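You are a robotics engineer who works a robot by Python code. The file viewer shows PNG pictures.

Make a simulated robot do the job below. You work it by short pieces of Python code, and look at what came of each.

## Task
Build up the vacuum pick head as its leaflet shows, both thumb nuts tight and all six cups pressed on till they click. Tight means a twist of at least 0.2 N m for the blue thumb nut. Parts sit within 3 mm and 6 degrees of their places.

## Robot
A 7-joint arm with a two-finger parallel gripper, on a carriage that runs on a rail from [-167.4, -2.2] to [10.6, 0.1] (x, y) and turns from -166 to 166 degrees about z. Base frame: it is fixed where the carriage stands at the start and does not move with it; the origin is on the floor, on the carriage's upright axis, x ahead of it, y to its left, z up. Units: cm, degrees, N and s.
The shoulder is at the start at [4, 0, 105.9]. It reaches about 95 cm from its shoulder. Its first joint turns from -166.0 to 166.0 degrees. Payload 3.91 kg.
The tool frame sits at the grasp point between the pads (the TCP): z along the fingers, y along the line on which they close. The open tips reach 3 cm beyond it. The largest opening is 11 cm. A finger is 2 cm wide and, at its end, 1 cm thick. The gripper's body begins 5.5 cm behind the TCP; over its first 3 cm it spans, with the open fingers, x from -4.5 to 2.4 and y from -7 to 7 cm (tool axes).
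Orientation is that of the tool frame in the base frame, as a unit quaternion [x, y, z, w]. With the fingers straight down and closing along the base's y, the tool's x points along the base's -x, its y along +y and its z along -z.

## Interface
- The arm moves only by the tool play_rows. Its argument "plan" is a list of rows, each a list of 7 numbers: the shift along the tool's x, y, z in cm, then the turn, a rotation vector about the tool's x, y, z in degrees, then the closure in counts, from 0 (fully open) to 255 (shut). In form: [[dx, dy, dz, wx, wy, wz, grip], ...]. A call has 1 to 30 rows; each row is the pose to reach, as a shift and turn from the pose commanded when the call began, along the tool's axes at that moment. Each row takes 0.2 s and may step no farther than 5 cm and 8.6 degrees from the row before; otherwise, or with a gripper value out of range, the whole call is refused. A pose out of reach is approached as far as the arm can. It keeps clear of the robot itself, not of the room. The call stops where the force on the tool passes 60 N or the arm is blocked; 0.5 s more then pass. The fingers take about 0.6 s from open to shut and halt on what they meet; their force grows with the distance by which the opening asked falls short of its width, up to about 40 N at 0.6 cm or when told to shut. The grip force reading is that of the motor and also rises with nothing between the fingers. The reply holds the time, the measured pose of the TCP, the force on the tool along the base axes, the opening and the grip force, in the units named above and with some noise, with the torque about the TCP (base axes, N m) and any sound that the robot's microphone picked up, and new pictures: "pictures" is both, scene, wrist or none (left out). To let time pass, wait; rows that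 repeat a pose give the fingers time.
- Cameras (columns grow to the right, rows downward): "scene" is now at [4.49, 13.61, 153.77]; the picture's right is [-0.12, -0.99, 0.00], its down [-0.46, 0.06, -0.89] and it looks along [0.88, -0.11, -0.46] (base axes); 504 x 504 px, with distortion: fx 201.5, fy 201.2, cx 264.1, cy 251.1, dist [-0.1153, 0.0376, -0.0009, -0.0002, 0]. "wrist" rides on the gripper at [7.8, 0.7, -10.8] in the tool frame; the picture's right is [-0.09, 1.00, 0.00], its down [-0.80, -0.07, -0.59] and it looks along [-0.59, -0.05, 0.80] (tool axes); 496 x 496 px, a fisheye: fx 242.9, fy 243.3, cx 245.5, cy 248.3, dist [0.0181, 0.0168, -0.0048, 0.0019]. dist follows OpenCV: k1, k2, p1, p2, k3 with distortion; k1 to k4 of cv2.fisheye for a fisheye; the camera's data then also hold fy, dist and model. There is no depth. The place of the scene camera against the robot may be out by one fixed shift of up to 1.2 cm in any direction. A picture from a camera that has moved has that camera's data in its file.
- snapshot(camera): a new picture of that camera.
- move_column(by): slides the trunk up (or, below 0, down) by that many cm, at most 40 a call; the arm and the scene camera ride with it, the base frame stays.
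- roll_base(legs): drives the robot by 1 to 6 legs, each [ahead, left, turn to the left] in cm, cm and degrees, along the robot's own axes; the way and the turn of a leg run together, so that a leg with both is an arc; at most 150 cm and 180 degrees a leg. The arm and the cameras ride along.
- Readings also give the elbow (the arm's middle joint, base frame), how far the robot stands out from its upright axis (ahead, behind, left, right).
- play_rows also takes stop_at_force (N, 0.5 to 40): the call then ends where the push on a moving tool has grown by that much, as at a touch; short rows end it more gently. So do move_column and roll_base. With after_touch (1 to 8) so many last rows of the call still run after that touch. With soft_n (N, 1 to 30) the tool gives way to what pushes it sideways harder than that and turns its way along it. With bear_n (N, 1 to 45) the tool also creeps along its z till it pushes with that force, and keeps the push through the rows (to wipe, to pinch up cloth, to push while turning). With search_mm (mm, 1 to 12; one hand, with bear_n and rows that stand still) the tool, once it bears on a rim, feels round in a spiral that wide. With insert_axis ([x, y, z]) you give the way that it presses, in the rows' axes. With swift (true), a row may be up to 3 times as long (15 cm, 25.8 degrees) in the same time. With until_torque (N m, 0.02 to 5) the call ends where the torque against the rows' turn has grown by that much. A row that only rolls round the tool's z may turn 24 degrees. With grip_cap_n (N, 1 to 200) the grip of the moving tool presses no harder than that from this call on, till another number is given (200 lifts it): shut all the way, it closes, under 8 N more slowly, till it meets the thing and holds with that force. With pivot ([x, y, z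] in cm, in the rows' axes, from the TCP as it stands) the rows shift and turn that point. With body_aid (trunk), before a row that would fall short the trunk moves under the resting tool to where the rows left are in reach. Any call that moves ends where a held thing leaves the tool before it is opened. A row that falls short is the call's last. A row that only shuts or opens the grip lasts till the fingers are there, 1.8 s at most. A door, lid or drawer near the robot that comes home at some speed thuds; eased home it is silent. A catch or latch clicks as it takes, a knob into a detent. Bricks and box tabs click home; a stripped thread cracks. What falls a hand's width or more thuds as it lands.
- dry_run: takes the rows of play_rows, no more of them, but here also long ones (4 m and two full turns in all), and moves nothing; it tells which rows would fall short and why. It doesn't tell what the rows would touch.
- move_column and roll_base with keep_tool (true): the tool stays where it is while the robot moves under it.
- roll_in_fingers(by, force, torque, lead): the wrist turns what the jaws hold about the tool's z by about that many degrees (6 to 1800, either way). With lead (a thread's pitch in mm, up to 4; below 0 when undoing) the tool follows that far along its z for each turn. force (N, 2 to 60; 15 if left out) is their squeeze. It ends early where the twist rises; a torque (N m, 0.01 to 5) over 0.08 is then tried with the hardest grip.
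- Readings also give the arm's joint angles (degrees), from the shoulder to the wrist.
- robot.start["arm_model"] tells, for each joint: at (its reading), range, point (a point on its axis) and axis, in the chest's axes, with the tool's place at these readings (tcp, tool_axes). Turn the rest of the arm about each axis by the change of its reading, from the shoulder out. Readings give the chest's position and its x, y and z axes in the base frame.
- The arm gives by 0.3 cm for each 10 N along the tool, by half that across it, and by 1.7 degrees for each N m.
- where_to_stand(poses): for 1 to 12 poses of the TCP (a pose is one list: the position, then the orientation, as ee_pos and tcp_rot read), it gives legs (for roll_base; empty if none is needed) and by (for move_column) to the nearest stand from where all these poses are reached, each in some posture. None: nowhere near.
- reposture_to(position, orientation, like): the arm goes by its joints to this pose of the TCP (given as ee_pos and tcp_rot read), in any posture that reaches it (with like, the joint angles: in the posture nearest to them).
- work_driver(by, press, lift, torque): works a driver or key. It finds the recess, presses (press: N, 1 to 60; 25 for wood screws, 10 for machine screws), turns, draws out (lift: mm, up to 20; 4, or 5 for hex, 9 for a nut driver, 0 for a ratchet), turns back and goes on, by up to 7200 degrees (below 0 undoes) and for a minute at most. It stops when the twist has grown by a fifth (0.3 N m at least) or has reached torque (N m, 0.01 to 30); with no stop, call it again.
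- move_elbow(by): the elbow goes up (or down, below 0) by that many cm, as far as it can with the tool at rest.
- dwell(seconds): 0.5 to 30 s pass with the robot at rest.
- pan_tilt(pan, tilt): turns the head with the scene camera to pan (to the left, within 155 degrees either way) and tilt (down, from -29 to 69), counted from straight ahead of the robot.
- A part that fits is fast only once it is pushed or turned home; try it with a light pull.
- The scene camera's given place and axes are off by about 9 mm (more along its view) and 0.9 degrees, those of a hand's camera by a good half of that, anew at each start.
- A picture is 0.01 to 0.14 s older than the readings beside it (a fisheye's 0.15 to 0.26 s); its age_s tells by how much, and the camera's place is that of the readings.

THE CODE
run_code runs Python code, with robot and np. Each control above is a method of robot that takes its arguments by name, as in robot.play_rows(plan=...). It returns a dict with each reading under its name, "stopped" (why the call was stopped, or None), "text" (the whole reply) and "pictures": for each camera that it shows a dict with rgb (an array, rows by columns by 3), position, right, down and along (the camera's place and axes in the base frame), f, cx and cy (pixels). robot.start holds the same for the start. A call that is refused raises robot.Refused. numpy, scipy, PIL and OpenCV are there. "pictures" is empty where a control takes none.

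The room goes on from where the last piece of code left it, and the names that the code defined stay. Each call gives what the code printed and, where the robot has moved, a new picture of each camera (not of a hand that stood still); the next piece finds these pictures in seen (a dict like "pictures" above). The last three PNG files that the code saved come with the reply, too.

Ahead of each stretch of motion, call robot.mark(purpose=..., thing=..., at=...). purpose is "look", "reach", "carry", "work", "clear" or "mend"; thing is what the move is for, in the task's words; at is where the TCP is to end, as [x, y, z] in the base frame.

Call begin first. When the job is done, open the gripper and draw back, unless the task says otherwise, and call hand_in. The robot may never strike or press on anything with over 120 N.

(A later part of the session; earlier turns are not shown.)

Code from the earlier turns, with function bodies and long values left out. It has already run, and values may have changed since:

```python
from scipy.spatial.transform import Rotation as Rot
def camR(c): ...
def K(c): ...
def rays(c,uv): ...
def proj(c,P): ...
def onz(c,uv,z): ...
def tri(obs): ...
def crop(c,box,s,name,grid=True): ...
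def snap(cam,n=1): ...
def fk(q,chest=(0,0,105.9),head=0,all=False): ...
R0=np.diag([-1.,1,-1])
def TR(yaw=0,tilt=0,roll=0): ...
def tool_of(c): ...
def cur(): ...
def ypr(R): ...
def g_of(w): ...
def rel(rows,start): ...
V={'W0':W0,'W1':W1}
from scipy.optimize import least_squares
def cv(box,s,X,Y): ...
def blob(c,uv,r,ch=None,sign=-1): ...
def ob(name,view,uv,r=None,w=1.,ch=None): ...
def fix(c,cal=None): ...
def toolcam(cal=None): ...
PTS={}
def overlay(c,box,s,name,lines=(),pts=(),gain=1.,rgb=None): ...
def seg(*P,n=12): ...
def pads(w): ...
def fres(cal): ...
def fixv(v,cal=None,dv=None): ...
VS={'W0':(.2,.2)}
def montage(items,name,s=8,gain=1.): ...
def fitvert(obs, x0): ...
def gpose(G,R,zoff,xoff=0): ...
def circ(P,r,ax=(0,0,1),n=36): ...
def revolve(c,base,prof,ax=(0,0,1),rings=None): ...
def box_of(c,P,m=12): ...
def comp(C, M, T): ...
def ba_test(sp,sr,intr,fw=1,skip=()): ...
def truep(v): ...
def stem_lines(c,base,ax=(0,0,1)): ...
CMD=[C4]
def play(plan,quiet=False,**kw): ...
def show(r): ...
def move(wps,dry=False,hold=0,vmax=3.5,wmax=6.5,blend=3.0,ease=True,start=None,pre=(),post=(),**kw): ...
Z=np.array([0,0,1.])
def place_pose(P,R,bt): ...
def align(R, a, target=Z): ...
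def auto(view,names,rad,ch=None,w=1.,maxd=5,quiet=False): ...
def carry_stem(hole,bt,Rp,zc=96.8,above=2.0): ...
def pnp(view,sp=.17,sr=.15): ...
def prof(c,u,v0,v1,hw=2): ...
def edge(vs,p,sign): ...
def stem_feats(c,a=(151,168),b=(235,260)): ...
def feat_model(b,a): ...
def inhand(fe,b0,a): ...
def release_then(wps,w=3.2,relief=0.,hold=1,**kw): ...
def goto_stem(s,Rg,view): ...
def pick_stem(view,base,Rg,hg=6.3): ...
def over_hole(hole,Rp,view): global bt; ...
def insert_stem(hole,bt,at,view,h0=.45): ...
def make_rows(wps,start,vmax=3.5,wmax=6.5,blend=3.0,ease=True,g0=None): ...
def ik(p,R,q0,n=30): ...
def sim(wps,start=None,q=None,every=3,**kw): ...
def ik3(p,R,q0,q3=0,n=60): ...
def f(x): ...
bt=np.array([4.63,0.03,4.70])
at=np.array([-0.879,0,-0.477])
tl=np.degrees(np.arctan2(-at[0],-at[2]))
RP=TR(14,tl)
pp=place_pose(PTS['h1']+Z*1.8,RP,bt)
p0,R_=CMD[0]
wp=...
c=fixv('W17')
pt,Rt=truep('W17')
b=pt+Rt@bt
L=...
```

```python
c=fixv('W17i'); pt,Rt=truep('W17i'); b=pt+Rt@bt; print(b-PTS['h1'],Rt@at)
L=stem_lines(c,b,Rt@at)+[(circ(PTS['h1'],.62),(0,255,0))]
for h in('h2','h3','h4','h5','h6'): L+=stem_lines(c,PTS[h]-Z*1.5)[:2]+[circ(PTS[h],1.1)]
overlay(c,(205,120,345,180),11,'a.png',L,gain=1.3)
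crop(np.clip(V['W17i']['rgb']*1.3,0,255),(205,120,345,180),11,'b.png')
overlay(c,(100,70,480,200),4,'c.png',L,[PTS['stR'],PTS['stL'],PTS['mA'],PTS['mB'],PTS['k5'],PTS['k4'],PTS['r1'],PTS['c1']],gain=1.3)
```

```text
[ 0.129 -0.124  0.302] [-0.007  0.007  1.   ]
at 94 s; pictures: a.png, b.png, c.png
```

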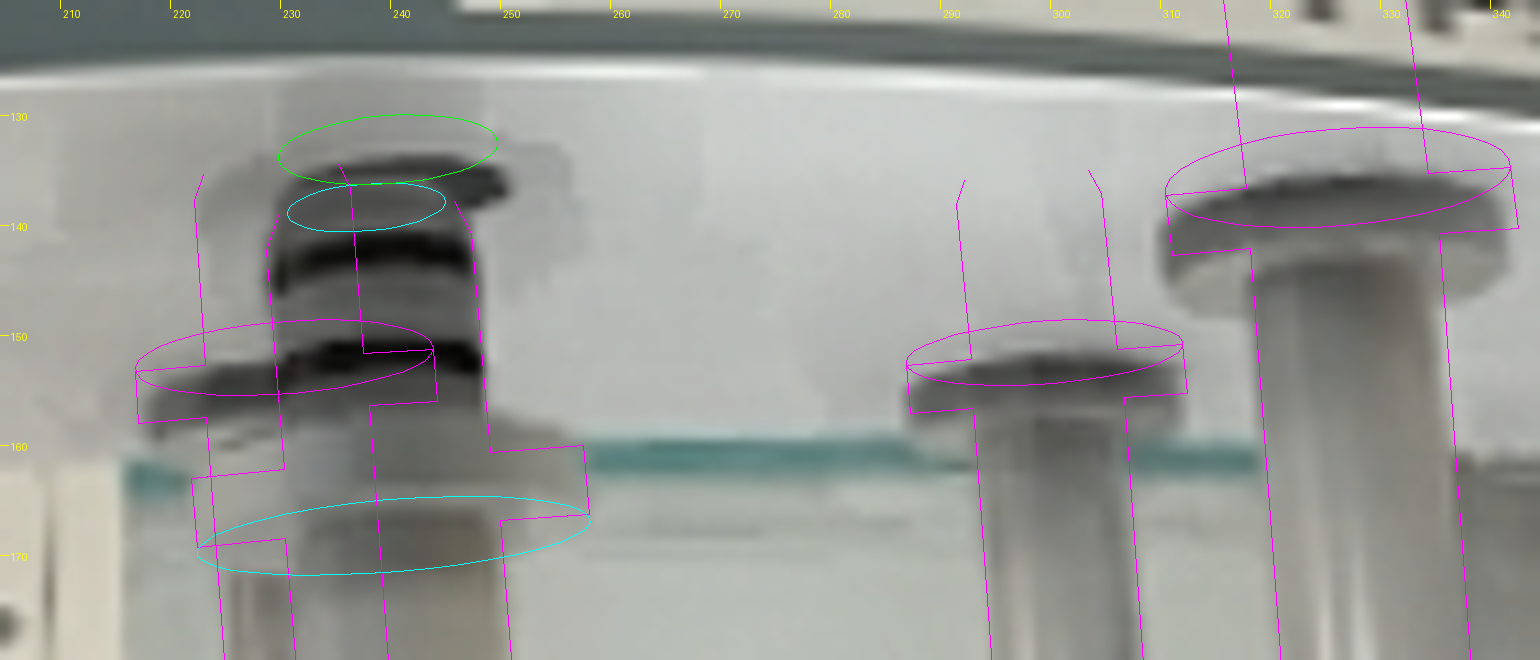

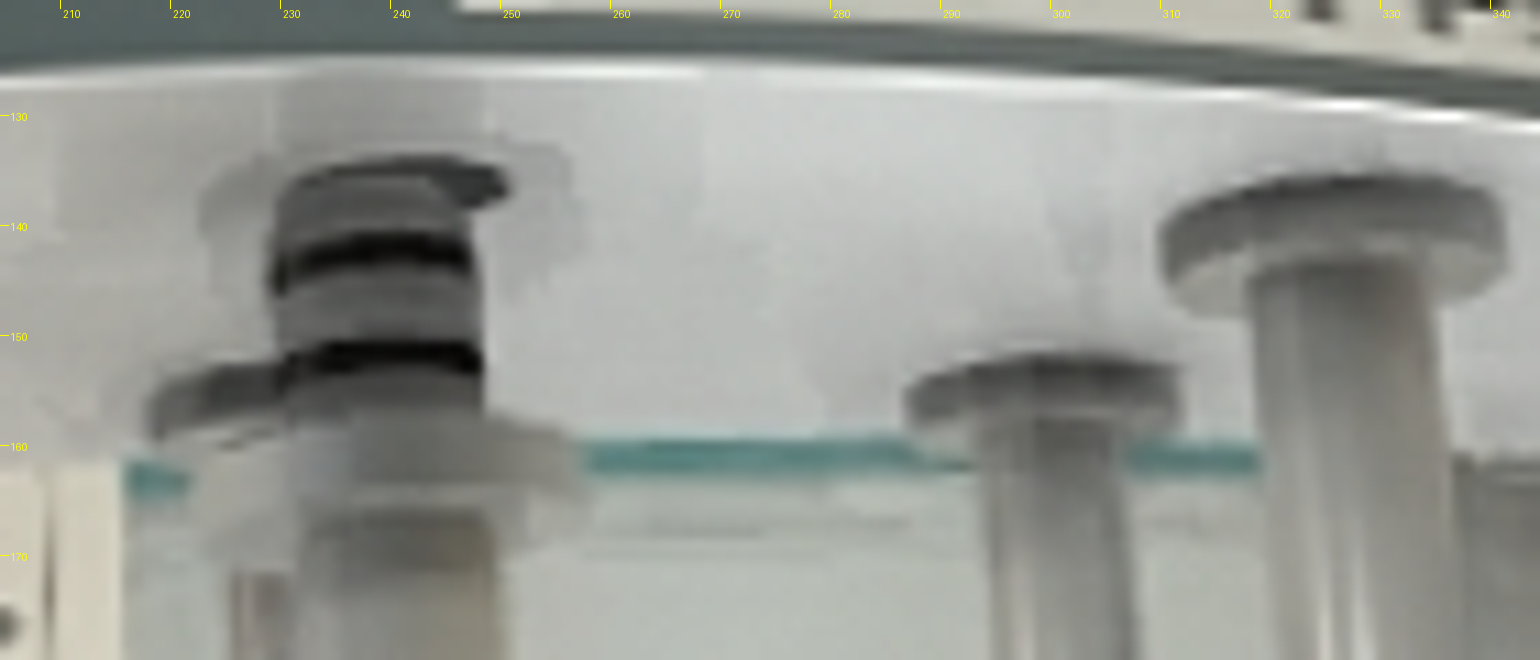

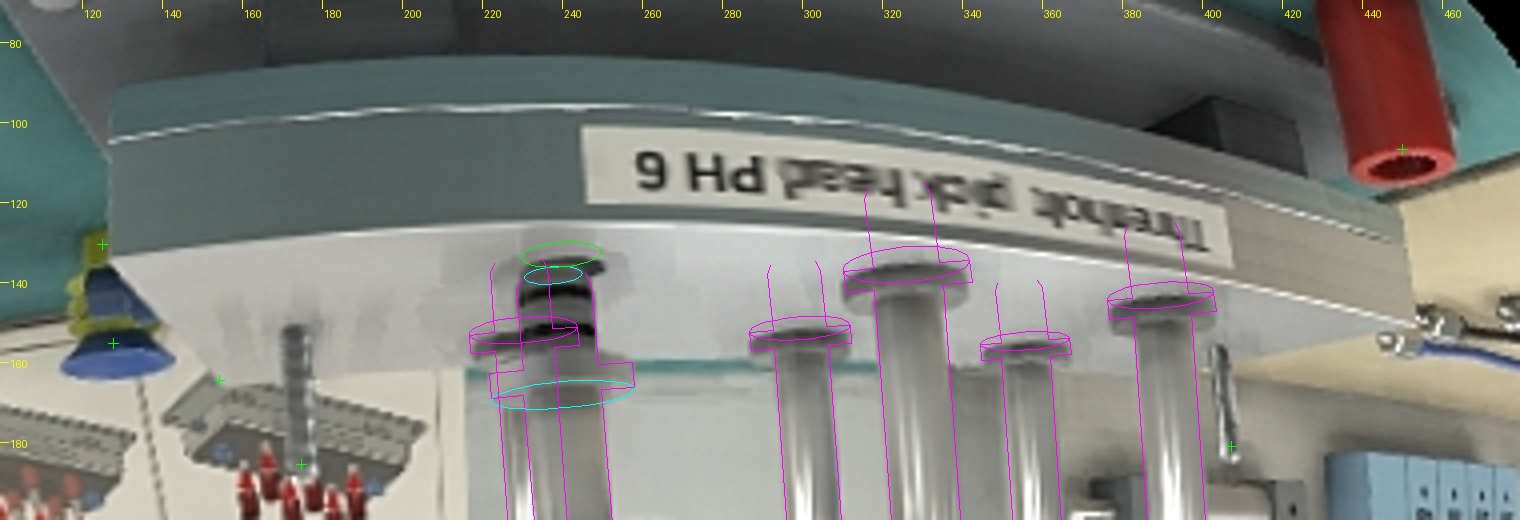

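```python
robot.mark(purpose='mend',thing='stem',at=list(place_pose(PTS['h1']-Z*1.5,RP,bt)))
r=insert_stem('h1',bt,at,'W17b',h0=0)
crop(V['W17bi'],(150,100,400,290),5,'a.png')
```

```text
before [ 0.129 -0.124  0.302]
t 95.6 stop stopped in row 8: the force on the tool changed by as much as was asked; the commanded pose now lies on the row's line, as far along as the tool got F [-0.3, -0.2, 0.7] T [0.01, -0.03, -0.01] open 1.04 ff 39.5 q [5.6, 44.7, 2.1, 113.5, 4.0, -39.7, -3.3]
    {'stopped in row 8': "the force on the tool changed by as much as was asked; the commanded pose now lies on the row's line, as far along as the tool got"}
    p [76.744 18.647 96.451] ypr [13.588 61.319  0.163] rep-cmd [-0.04  0.14  0.77] [-0.2 -0.2  0.2]
base rel hole [-0.058  0.137 -1.187]
at 96 s; pictures: scene, wrist, a.png
```

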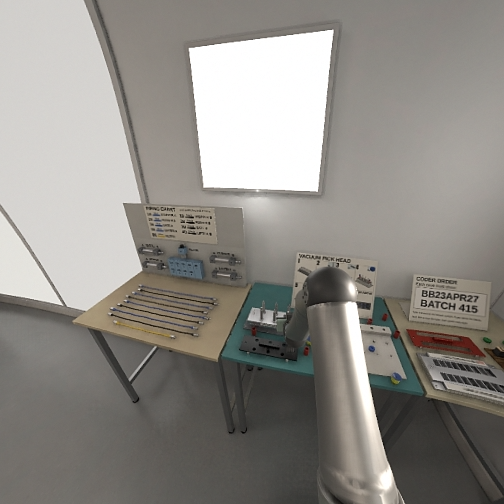

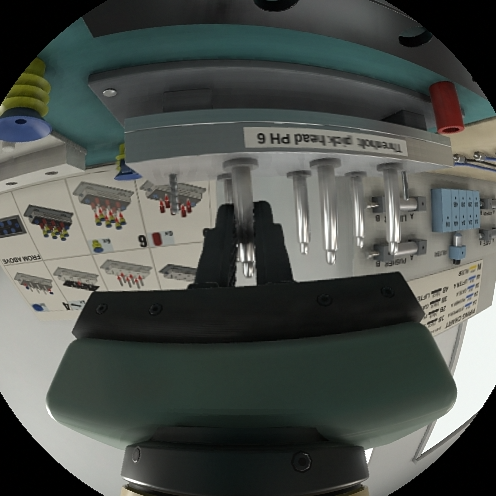

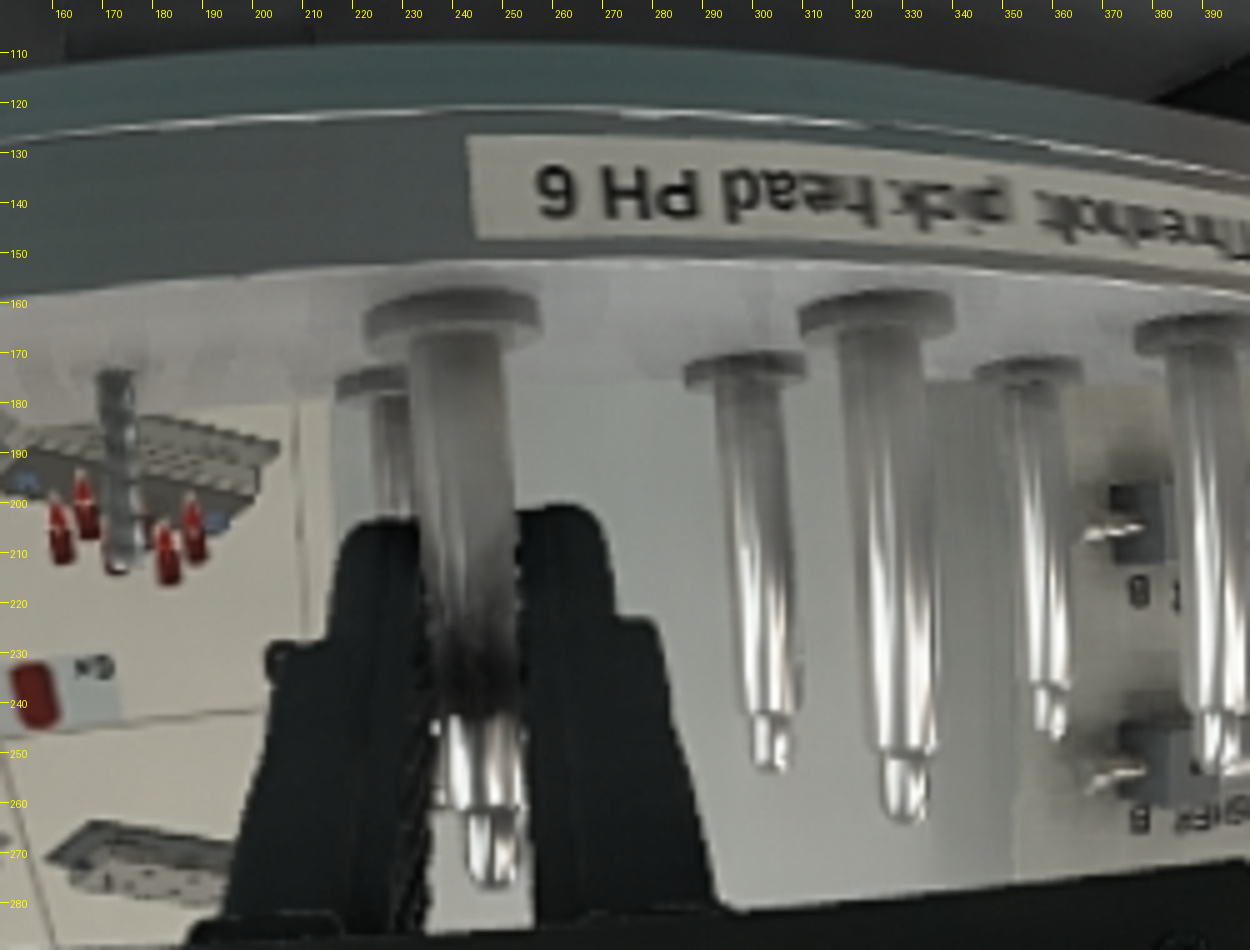

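```python
def gam(c,g=.55): return 255*(c['rgb']/255.)**g
crop(gam(V['W15i']),(20,0,470,100),4,'a.png');crop(gam(V['W2']),(345,15,496,125),10,'b.png');crop(gam(V['W0']),(400,230,480,280),16,'c.png')
```

```text
at 96 s; pictures: a.png, b.png, c.png
```

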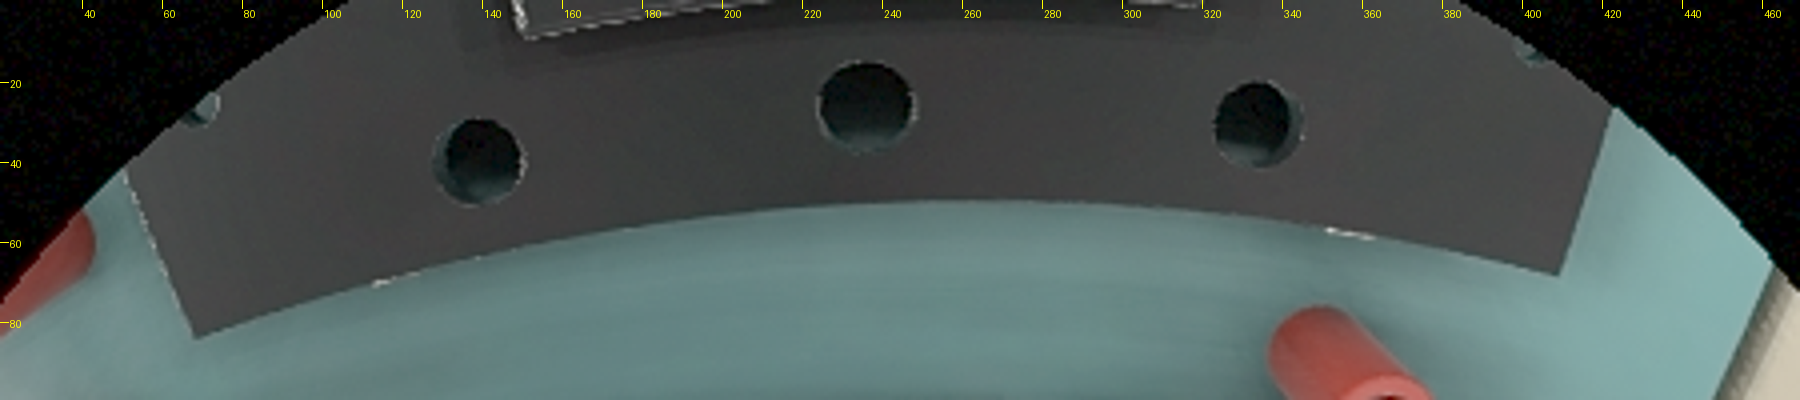

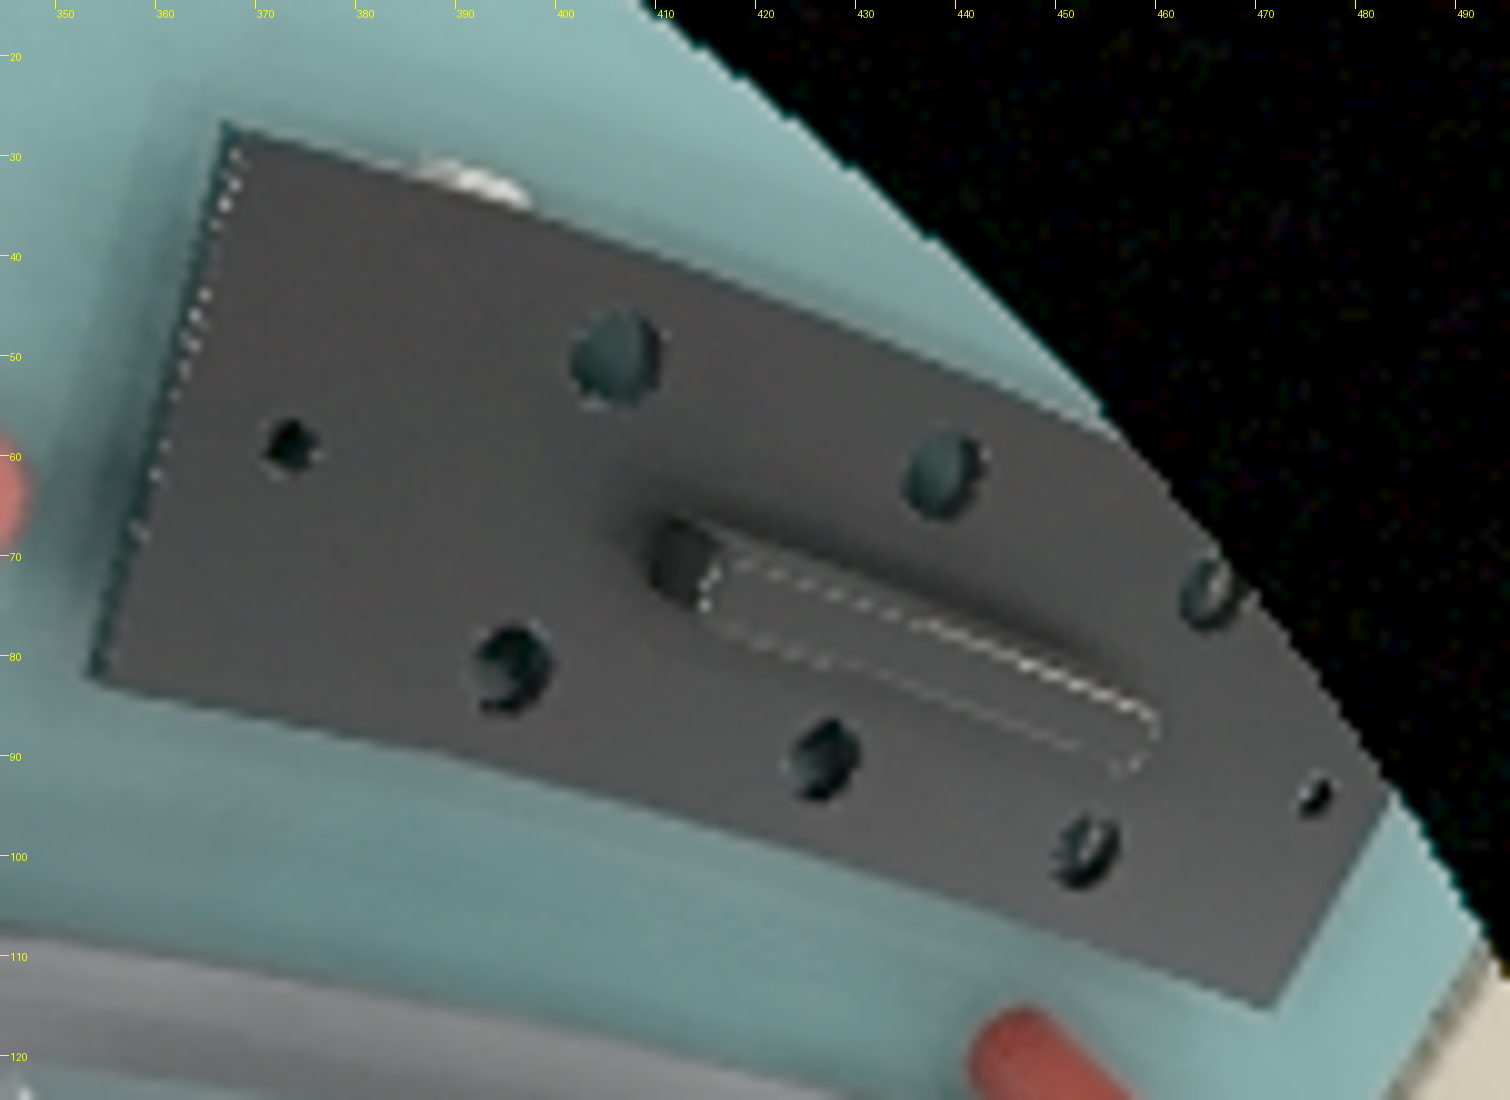

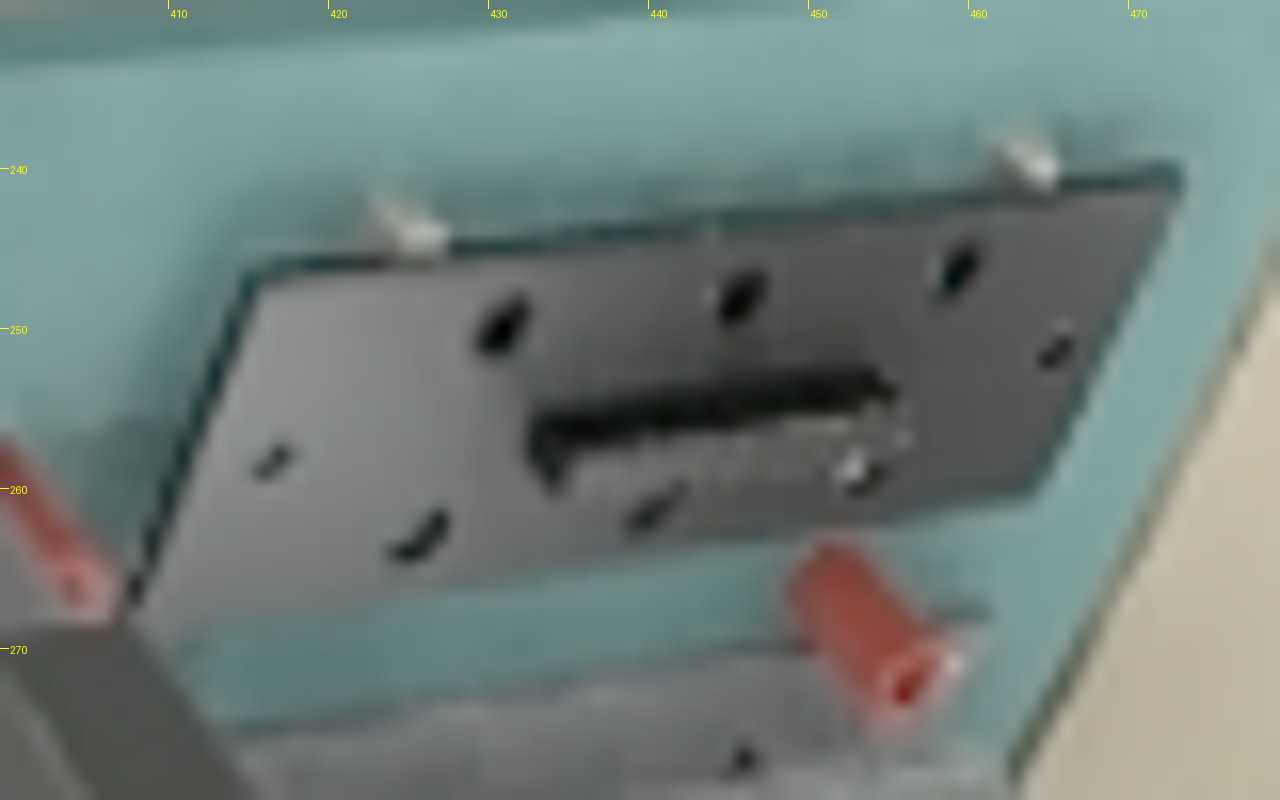

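```python
a4=((20,0),4);b10=((345,15),10);c16_=((400,230),16)
ci=fixv('W15i');c2=fixv('W2');c0=fixv('W0')
for n,p,q in [('far R',(479,161),(512,669)),('far M',(866,107),(822,760)),('far L',(1259,123),(1085,852)),('corner FR',(195,339),(106,685)),('corner FL',(1560,277),(1272,1010)),('bar far R',(526,41),(703,620)),('bar far L',(1200,8),(1128,777))]:
    print(n,tri([(ci,cv(*a4,*p)),(c2,cv(*b10,*q))]))
for n,q in [('near R',(616,359)),('near M',(944,472)),('near L',(1209,595)),('stud R',(291,446)),('stud L',(1314,797)),('corner NR',(240,135))]: print(n,onz(c2,cv(*b10,*q),87.4))
for z in(88.6,89,89.4): print(z,[onz(c2,cv(*b10,*q),z)[0] for q in[(722,553),(703,620),(1158,716),(1128,777)]])
print([onz(c2,cv(*b10,*q),87.4)[0] for q in[(668,515),(645,585)]])
print('hole dia',np.linalg.norm(onz(ci,cv(*a4,817,108),87.4)-onz(ci,cv(*a4,917,106),87.4)))
```

```text
far R (array([69.403, 18.896, 87.64 ]), [array([0. , 0.4]), array([ 0.1, -0.2])])
far M (array([69.357, 24.886, 87.554]), [array([-0.1,  0.6]), array([ 0.1, -0.2])])
far L (array([69.278, 30.924, 87.523]), [array([-0.3,  1. ]), array([ 0.2, -0.3])])
corner FR (array([71.015, 12.768, 87.73 ]), [array([-0. , -0.1]), array([-0. ,  0.1])])
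corner FL (array([70.784, 37.278, 87.404]), [array([-0.,  0.]), array([ 0., -0.])])
bar far R (array([67.559, 20.475, 89.191]), [array([ 0. , -0.4]), array([-0.1,  0.1])])
bar far L (array([67.493, 29.31 , 89.105]), [array([-0.2,  0.6]), array([ 0.2, -0.2])])
near R [[64.685 18.938 87.4  ]]
near M [[64.535 24.947 87.4  ]]
near L [[64.588 30.92  87.4  ]]
stud R [[67.157 14.586 87.4  ]]
stud L [[66.9   35.393 87.4  ]]
corner NR [[63.257 12.719 87.4  ]]
88.6 [array([66.645, 20.816, 88.6  ]), array([67.665, 20.942, 88.6  ]), array([66.535, 29.819, 88.6  ]), array([67.641, 29.842, 88.6  ])]
89 [array([66.57 , 20.503, 89.   ]), array([67.577, 20.628, 89.   ]), array([66.462, 29.39 , 89.   ]), array([67.553, 29.412, 89.   ])]
89.4 [array([66.495, 20.191, 89.4  ]), array([67.489, 20.314, 89.4  ]), array([66.389, 28.96 , 89.4  ]), array([67.465, 28.982, 89.4  ])]
[array([66.589, 20.634, 87.4  ]), array([67.693, 20.697, 87.4  ])]
hole dia 1.4964032744822369
at 96 s; pictures: none, as the robot has not moved
```

```python
PC=np.array([66.97,24.91,87.5]); RV=TR(0.6,0); pg=PC+Z*3.3
robot.mark(purpose='reach',thing='black plate',at=list(pg))
p,R=CMD[0]
wp=[(p-R[:,2]*4.5+Z*1,R),([68.5,21,100],TR(19,26),g_of(9)),(pg+Z*7.5,TR(4,3),0),(pg+Z*4.5,RV,0)]
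sim(wp)
r=release_then(wp,relief=-.25)
V['W18']=snap('wrist',4); VS['W18']=(.08,.08)
crop(gam(V['W18'],.6),(40,90,460,300),4,'a.png')
```

```text
0 [75.7 18.4 97.3] [  6.  43.   2. 116.   4. -40.  -3.] 0.0
3 [71.7 18.6 99.7] [  4.  34.   2. 120.   6. -26.  -5.] 0.0
6 [69.4 20.3 99.9] [ -2.  31.  -3. 114.   9.   2.  -8.] 0.0
9 [67.9 22.6 99.3] [-11.  35. -12. 104.  10.  26.   1.] 0.0
12 [67.  24.8 97.8] [-15.  41. -14.  93.  12.  45.  12.] 0.0
15 [67.  24.9 95.3] [-14.  45. -14.  91.  14.  46.  13.] 0.0
t 99.7 stop None F [-0.3, 0.1, -0.1] T [0.01, -0.02, 0.01] open 11.0 ff 0.0 q [-12.7, 44.6, -12.4, 91.3, 12.2, 45.5, 14.2]
    p [66.909 24.73  95.381] ypr [ 0.887 -0.057  0.109] rep-cmd [-0.06 -0.18  0.08] [ 0.3 -0.1  0.1]
at 100 s; pictures: scene, wrist, a.png
```

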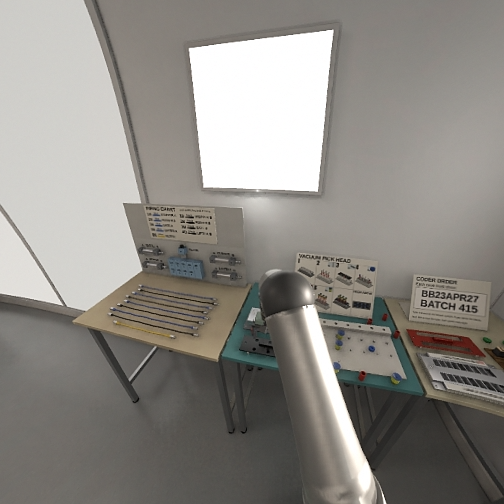

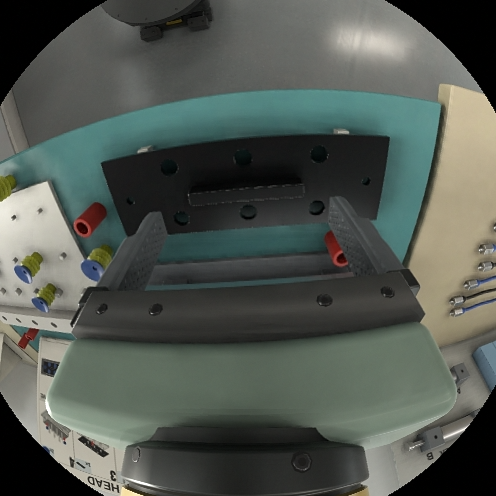

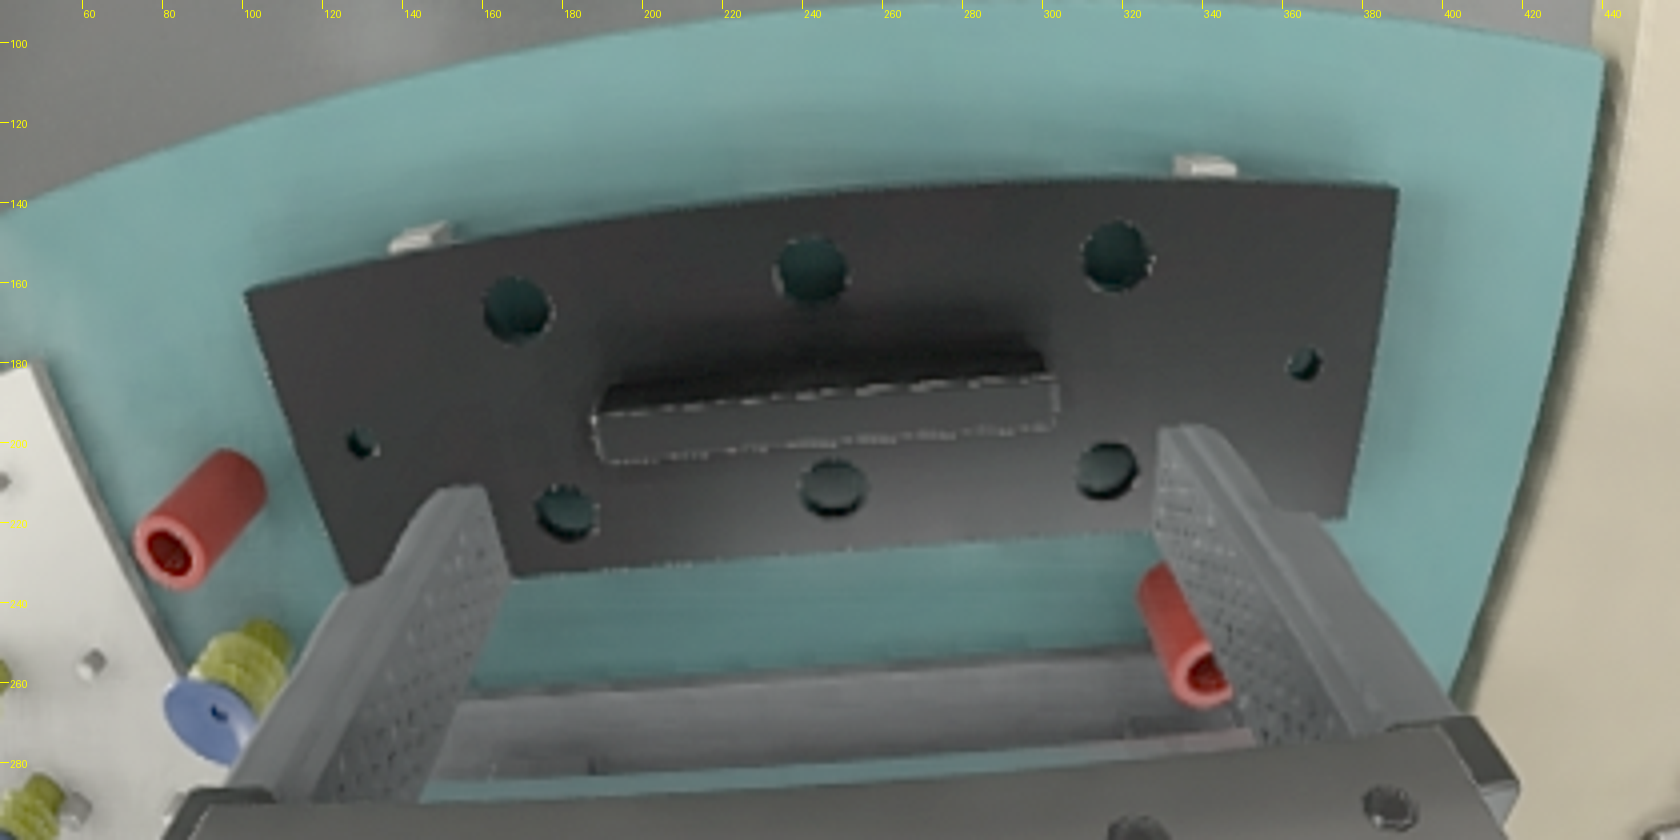

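```python
PL={'nR':(-2.4,-6),'nM':(-2.4,0),'nL':(-2.4,6),'fR':(2.4,-6),'fM':(2.4,0),'fL':(2.4,6),'sR':(0,-10.42),'sL':(0,10.42)}
a4b=((40,90),4)
o18={'nR':(518,310),'nM':(812,270),'nL':(1117,256),'fR':(567,512),'fM':(833,487),'fL':(1107,470),'sR':(362,443),'sL':(1303,364)}
def plate_pts(x,names): 
    Rz=Rot.from_euler('z',x[3],degrees=True).as_matrix(); return np.array([x[:3]+Rz@np.r_[PL[n],0] for n in names])
c=fixv('W18')
s=least_squares(lambda x:(proj(c,plate_pts(x,o18))-np.array([cv(*a4b,*v) for v in o18.values()])).ravel(),np.r_[PC,.6]); print(s.x,np.round(s.fun,1)); PX=s.x
for z in (89.0,89.2): print(z,[onz(c,cv(*a4b,*q),z)[0] for q in[(594,416),(603,462),(1056,375),(1057,427)]])
print([onz(c,cv(*a4b,*q),PX[2])[0] for q in[(611,385),(1040,350),(252,294),(1396,190),(1346,518)]])
print(proj(c,[PTS['r2'],PTS['c2'],PTS['r1']]),cv(*a4b,169,552),cv(*a4b,219,712),cv(*a4b,1207,671))
print('stud hole',np.linalg.norm(onz(c,cv(*a4b,1286,364),87.5)-onz(c,cv(*a4b,1321,364),87.5)),'hole',np.linalg.norm(onz(c,cv(*a4b,775,270),87.5)-onz(c,cv(*a4b,850,270),87.5)))
```

```text
[66.849 24.811 87.462  0.739] [-0.2 -0.2  0.1  0.6 -0.2 -0.   0.   0.1  0.2  0.1 -0.1 -0.1 -0.  -0.3  0.3 -0.2]
89.0 [array([66.437, 20.387, 89.   ]), array([67.442, 20.374, 89.   ]), array([66.279, 29.267, 89.   ]), array([67.374, 29.325, 89.   ])]
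89.2 [array([66.354, 20.446, 89.2  ]), array([67.347, 20.433, 89.2  ]), array([66.197, 29.222, 89.2  ]), array([67.28 , 29.279, 89.2  ])]
[array([66.421, 20.429, 87.462]), array([66.339, 29.263, 87.462]), array([63.129, 12.785, 87.462]), array([62.776, 36.905, 87.462]), array([70.682, 37.11 , 87.462])]
[[ 81.994 229.418]
 [ 94.741 269.499]
 [343.053 258.201]] (81.75, 227.5) (94.25, 267.5) (341.25, 257.25)
stud hole 0.8628826922081724 hole 1.449232348120207
at 100 s; pictures: none, as the robot has not moved
```

```python
PC=np.array([66.96,24.86,87.5]); RV=TR(0.72,0); pg=PC+Z*3.25
pt,Rt=cur()
r=move([(pg,RV,g_of(10.2))],start=((pt+CMD[0][0])/2,Rt),vmax=1.5,post=[g_of(9.3),255])
V['W18g']=snap('wrist',4); VS['W18g']=(.03,.05)
crop(gam(V['W18g'],.6),(20,80,480,300),4,'a.png')
```

```text
t 102.2 stop None F [-2.0, -1.0, 9.7] T [-1.0, 0.01, -0.18] open 8.95 ff 39.7 q [-12.1, 49.0, -11.4, 91.1, 13.0, 41.1, 14.0]
    {'mean force': [-0.15, 0.12, 4.1]}
    p [66.99  24.856 90.836] ypr [ 0.748  0.112 -0.027] rep-cmd [-0.01 -0.08  0.13] [0.3 0.1 0.1]
at 102 s; pictures: scene, wrist, a.png
```

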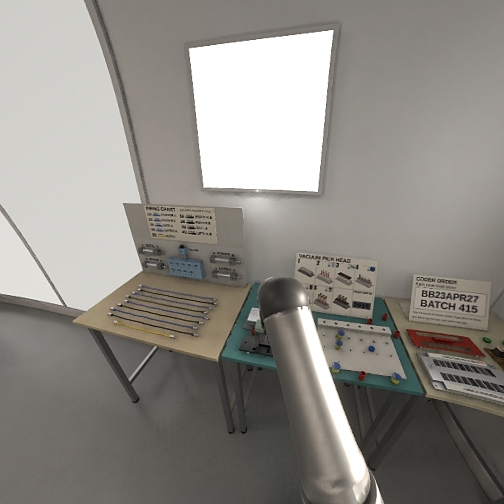

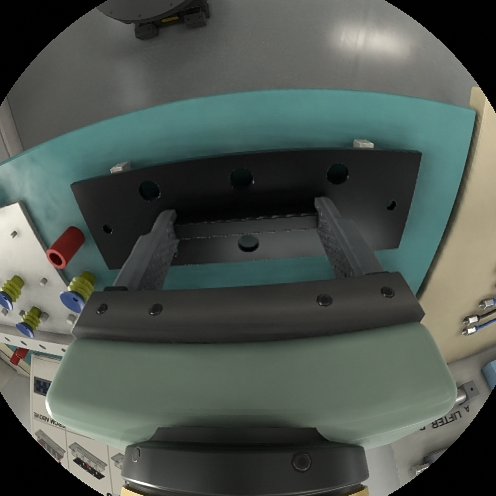

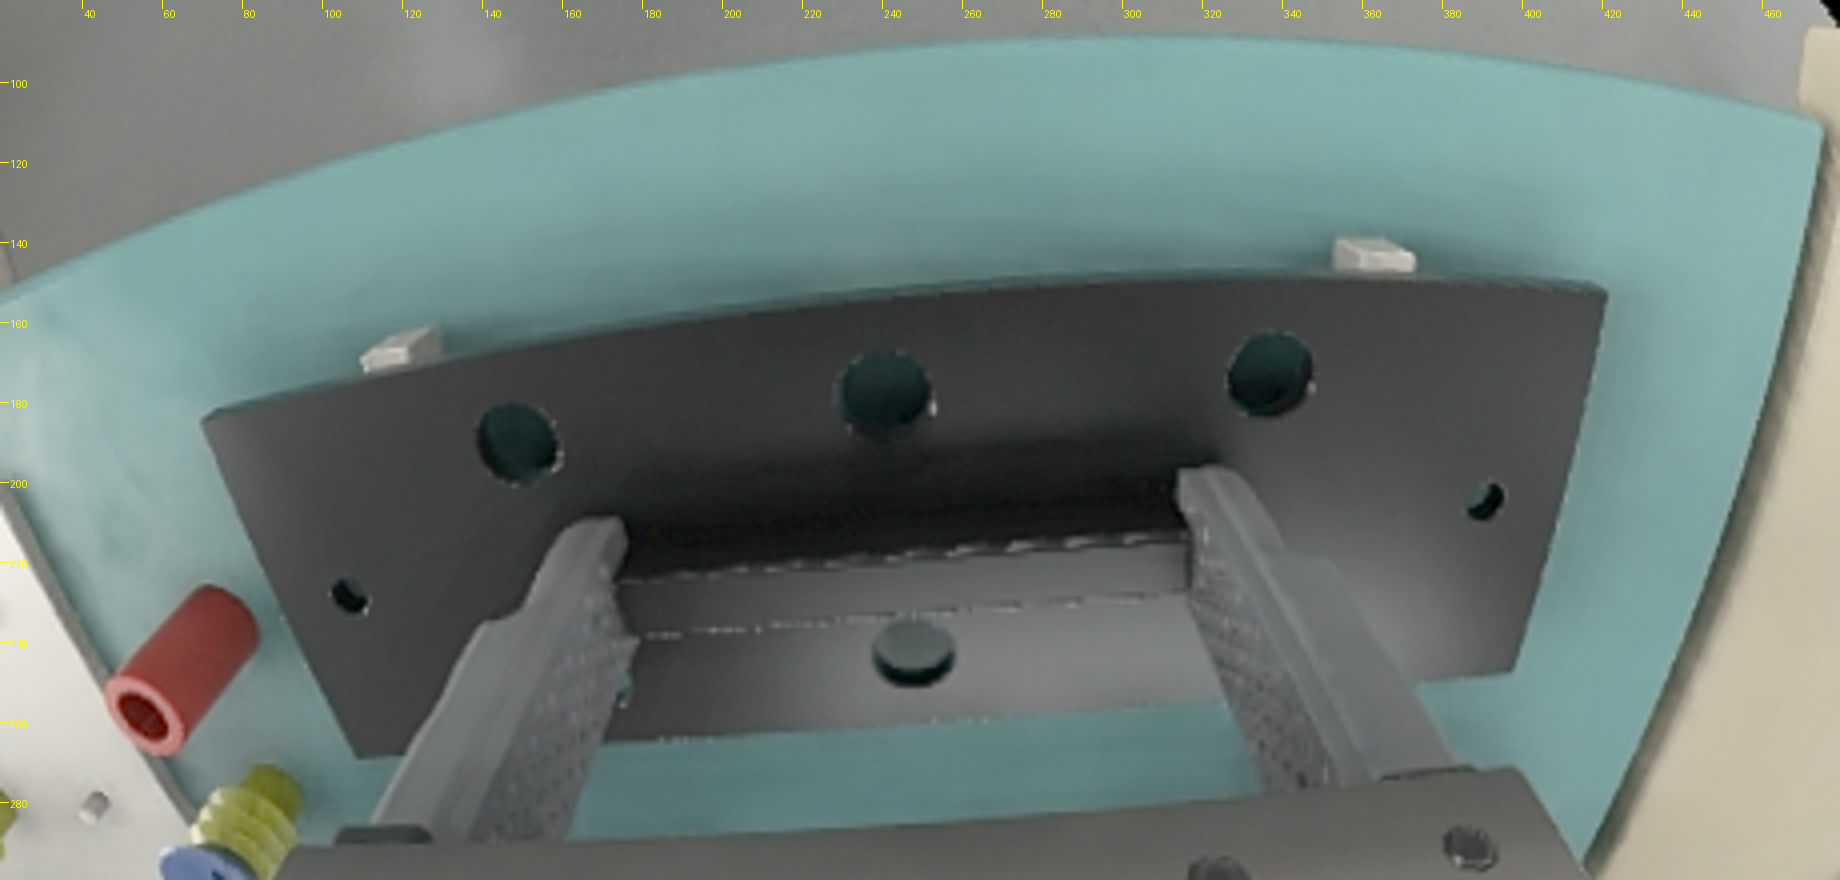

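```python
MC=np.mean([PTS['h%d'%i] for i in range(1,7)],0); print(MC,[PTS['h%d'%i] for i in range(1,7)])
p0,R_=CMD[0]; pp=np.r_[MC[:2],103.3]
robot.mark(purpose='carry',thing='black plate',at=[MC[0],MC[1],95.5])
wp=[(np.r_[p0[:2],104.2],RV),(np.r_[MC[:2],104.2],RV),(pp,RV)]
move(wp,dry=True)
r=move(wp,hold=2,vmax=3,blend=3)
V['W19']=snap('wrist',6); VS['W19']=(.05,.06)
crop(gam(V['W19'],.6),(20,80,480,300),4,'a.png')
```

```text
[80.974 25.036 91.313] [array([78.641, 18.999, 91.321]), array([78.57 , 25.008, 91.312]), array([78.492, 31.011, 91.315]), array([83.457, 19.057, 91.308]), array([83.369, 25.068, 91.311]), array([83.314, 31.074, 91.314])]
12 rows: every row is in reach
t 105.3 stop None F [-0.1, 0.6, -2.7] T [0.02, 0.01, -0.01] open 8.94 ff 39.9 q [-4.5, 59.6, -12.5, 47.0, 11.1, 74.1, 14.3]
    {'mean force': [0.43, -0.15, -3.11]}
    p [ 80.805  24.946 103.285] ypr [ 0.723  0.032 -0.065] rep-cmd [-0.17 -0.09 -0.01] [ 0.   0.  -0.1]
at 105 s; pictures: scene, wrist, a.png
```

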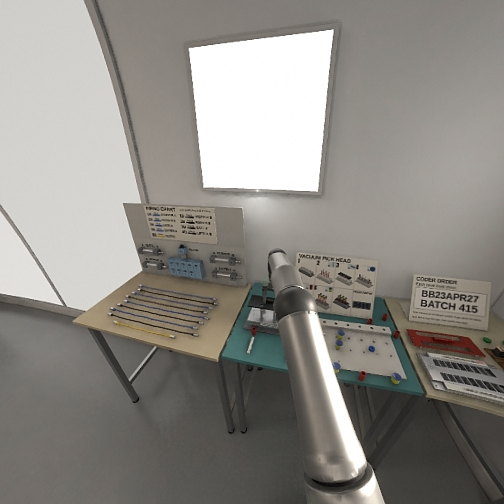

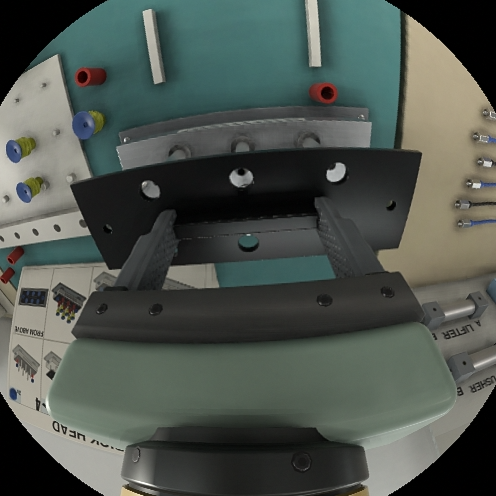

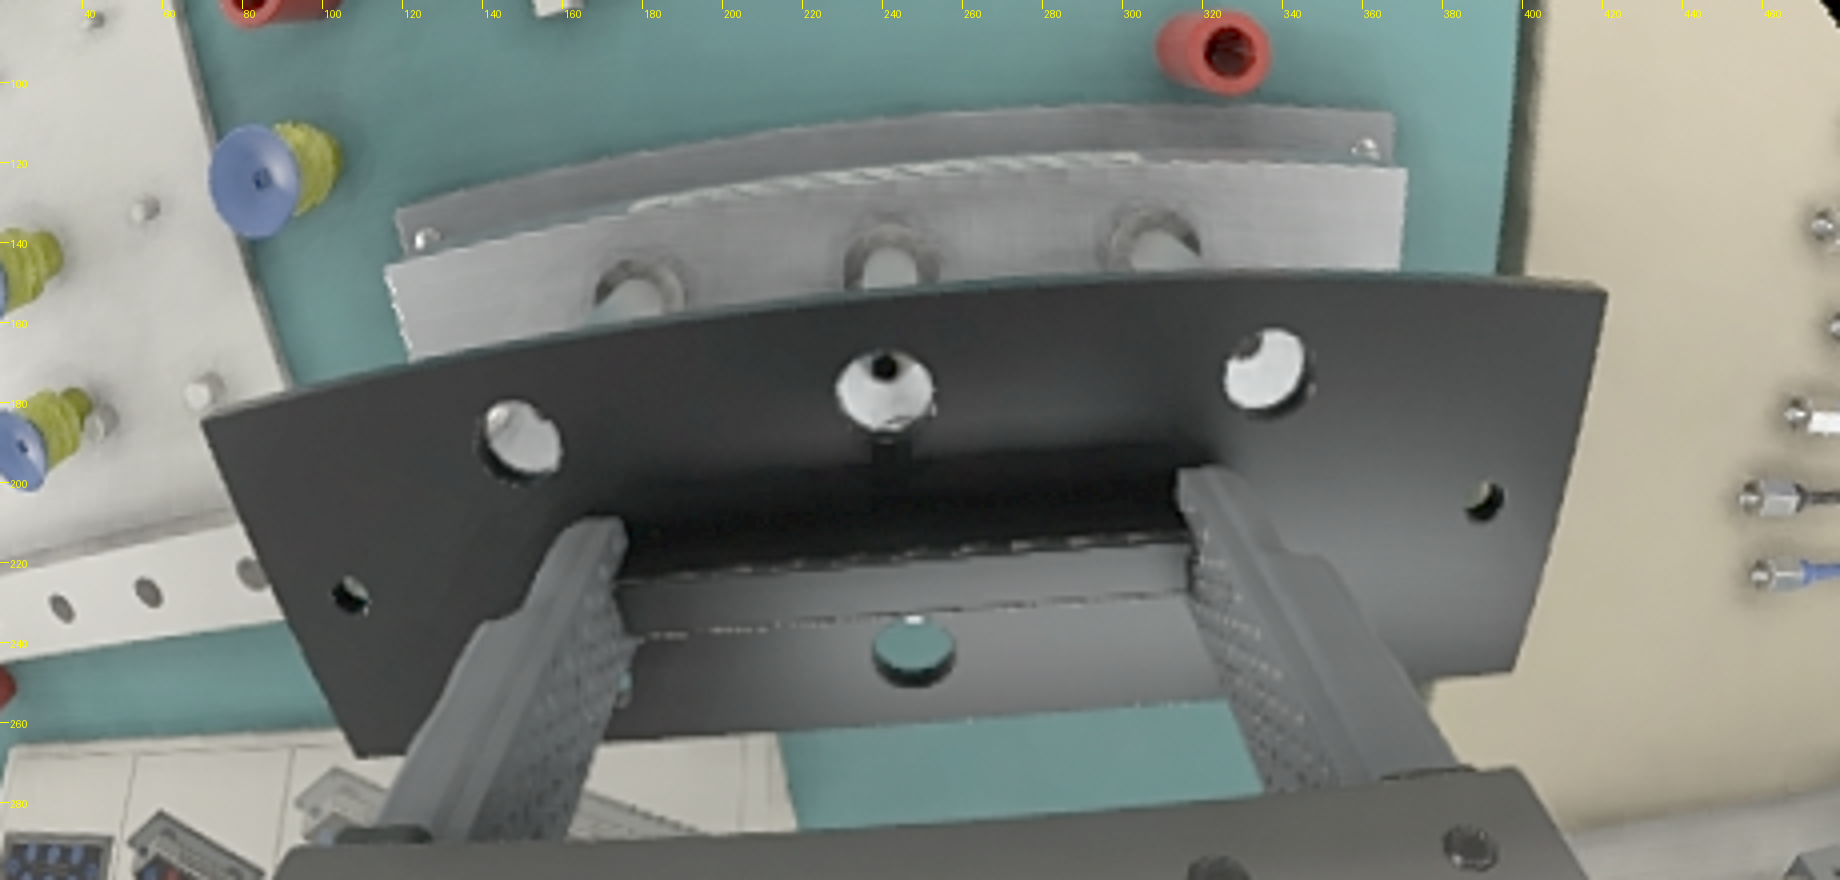

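```python
a4c=((20,80),4)
o19={'nR':(519,444),'nM':(886,396),'nL':(1270,374),'fM':(914,652),'sR':(351,596),'sL':(1485,500)}
tc=toolcam()
def plate_t(x,names):
    Rm=R0.T@Rot.from_rotvec(np.radians(x[3:6])).as_matrix(); return np.array([x[:3]+Rm@np.r_[PL[n],0] for n in names]),Rm
s=least_squares(lambda x:np.r_[(proj(tc,plate_t(x,o19)[0])-np.array([cv(*a4c,*v) for v in o19.values()])).ravel(),x[3:5]/.4*.3],np.r_[0,0,3.3,0,0,0]); print(s.x,np.round(s.fun,1)); PXt=s.x
auto('W19',['k3','k4'],.58); auto('W19',['r1','r2'],.65,0); auto('W19',['c2','c4'],.25,2)
pt,Rt=truep('W19'); c=fixv('W19'); Pw=pt+plate_t(PXt,PL)[0]@Rt.T; print(Pw[:6]-np.array([PTS['h%d'%i] for i in range(1,7)])); print(Pw[6]-PTS['stR'],Pw[7]-PTS['stL'])
L=[]
for i in range(1,7): L+=[circ(PTS['h%d'%i]+Z*7.3,.3),circ(PTS['h%d'%i]+Z*.4,1.1)]
L+=[(circ(P,.73),(0,255,0)) for P in Pw[:6]]
overlay(c,(125,120,365,260),7,'a.png',L,rgb=gam(V['W19'],.6))
```

```text
[ 0.008  0.034  3.317 -0.05   0.102  0.214] [-0.1 -0.1 -0.1  0.1  0.  -0.1  0.2  0.2  0.  -0.1 -0.1 -0.1 -0.   0.1]
k3 [-1.3 -0.7] | k4 [-1.5 -0.7] | 
r1 [-0.9 -2.4] | r2 [-1.4 -1.6] | 
c2 [-1.8 -1.3] | c4 [-2.1 -0.6] | 
[[-0.144 -0.061  8.663]
 [-0.171 -0.071  8.66 ]
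 [-0.191 -0.075  8.645]
 [-0.161 -0.042  8.67 ]
 [-0.171 -0.053  8.655]
 [-0.214 -0.059  8.64 ]]
[-0.135 -0.089  5.959] [-0.249 -0.109  5.971]
at 105 s; pictures: a.png
```

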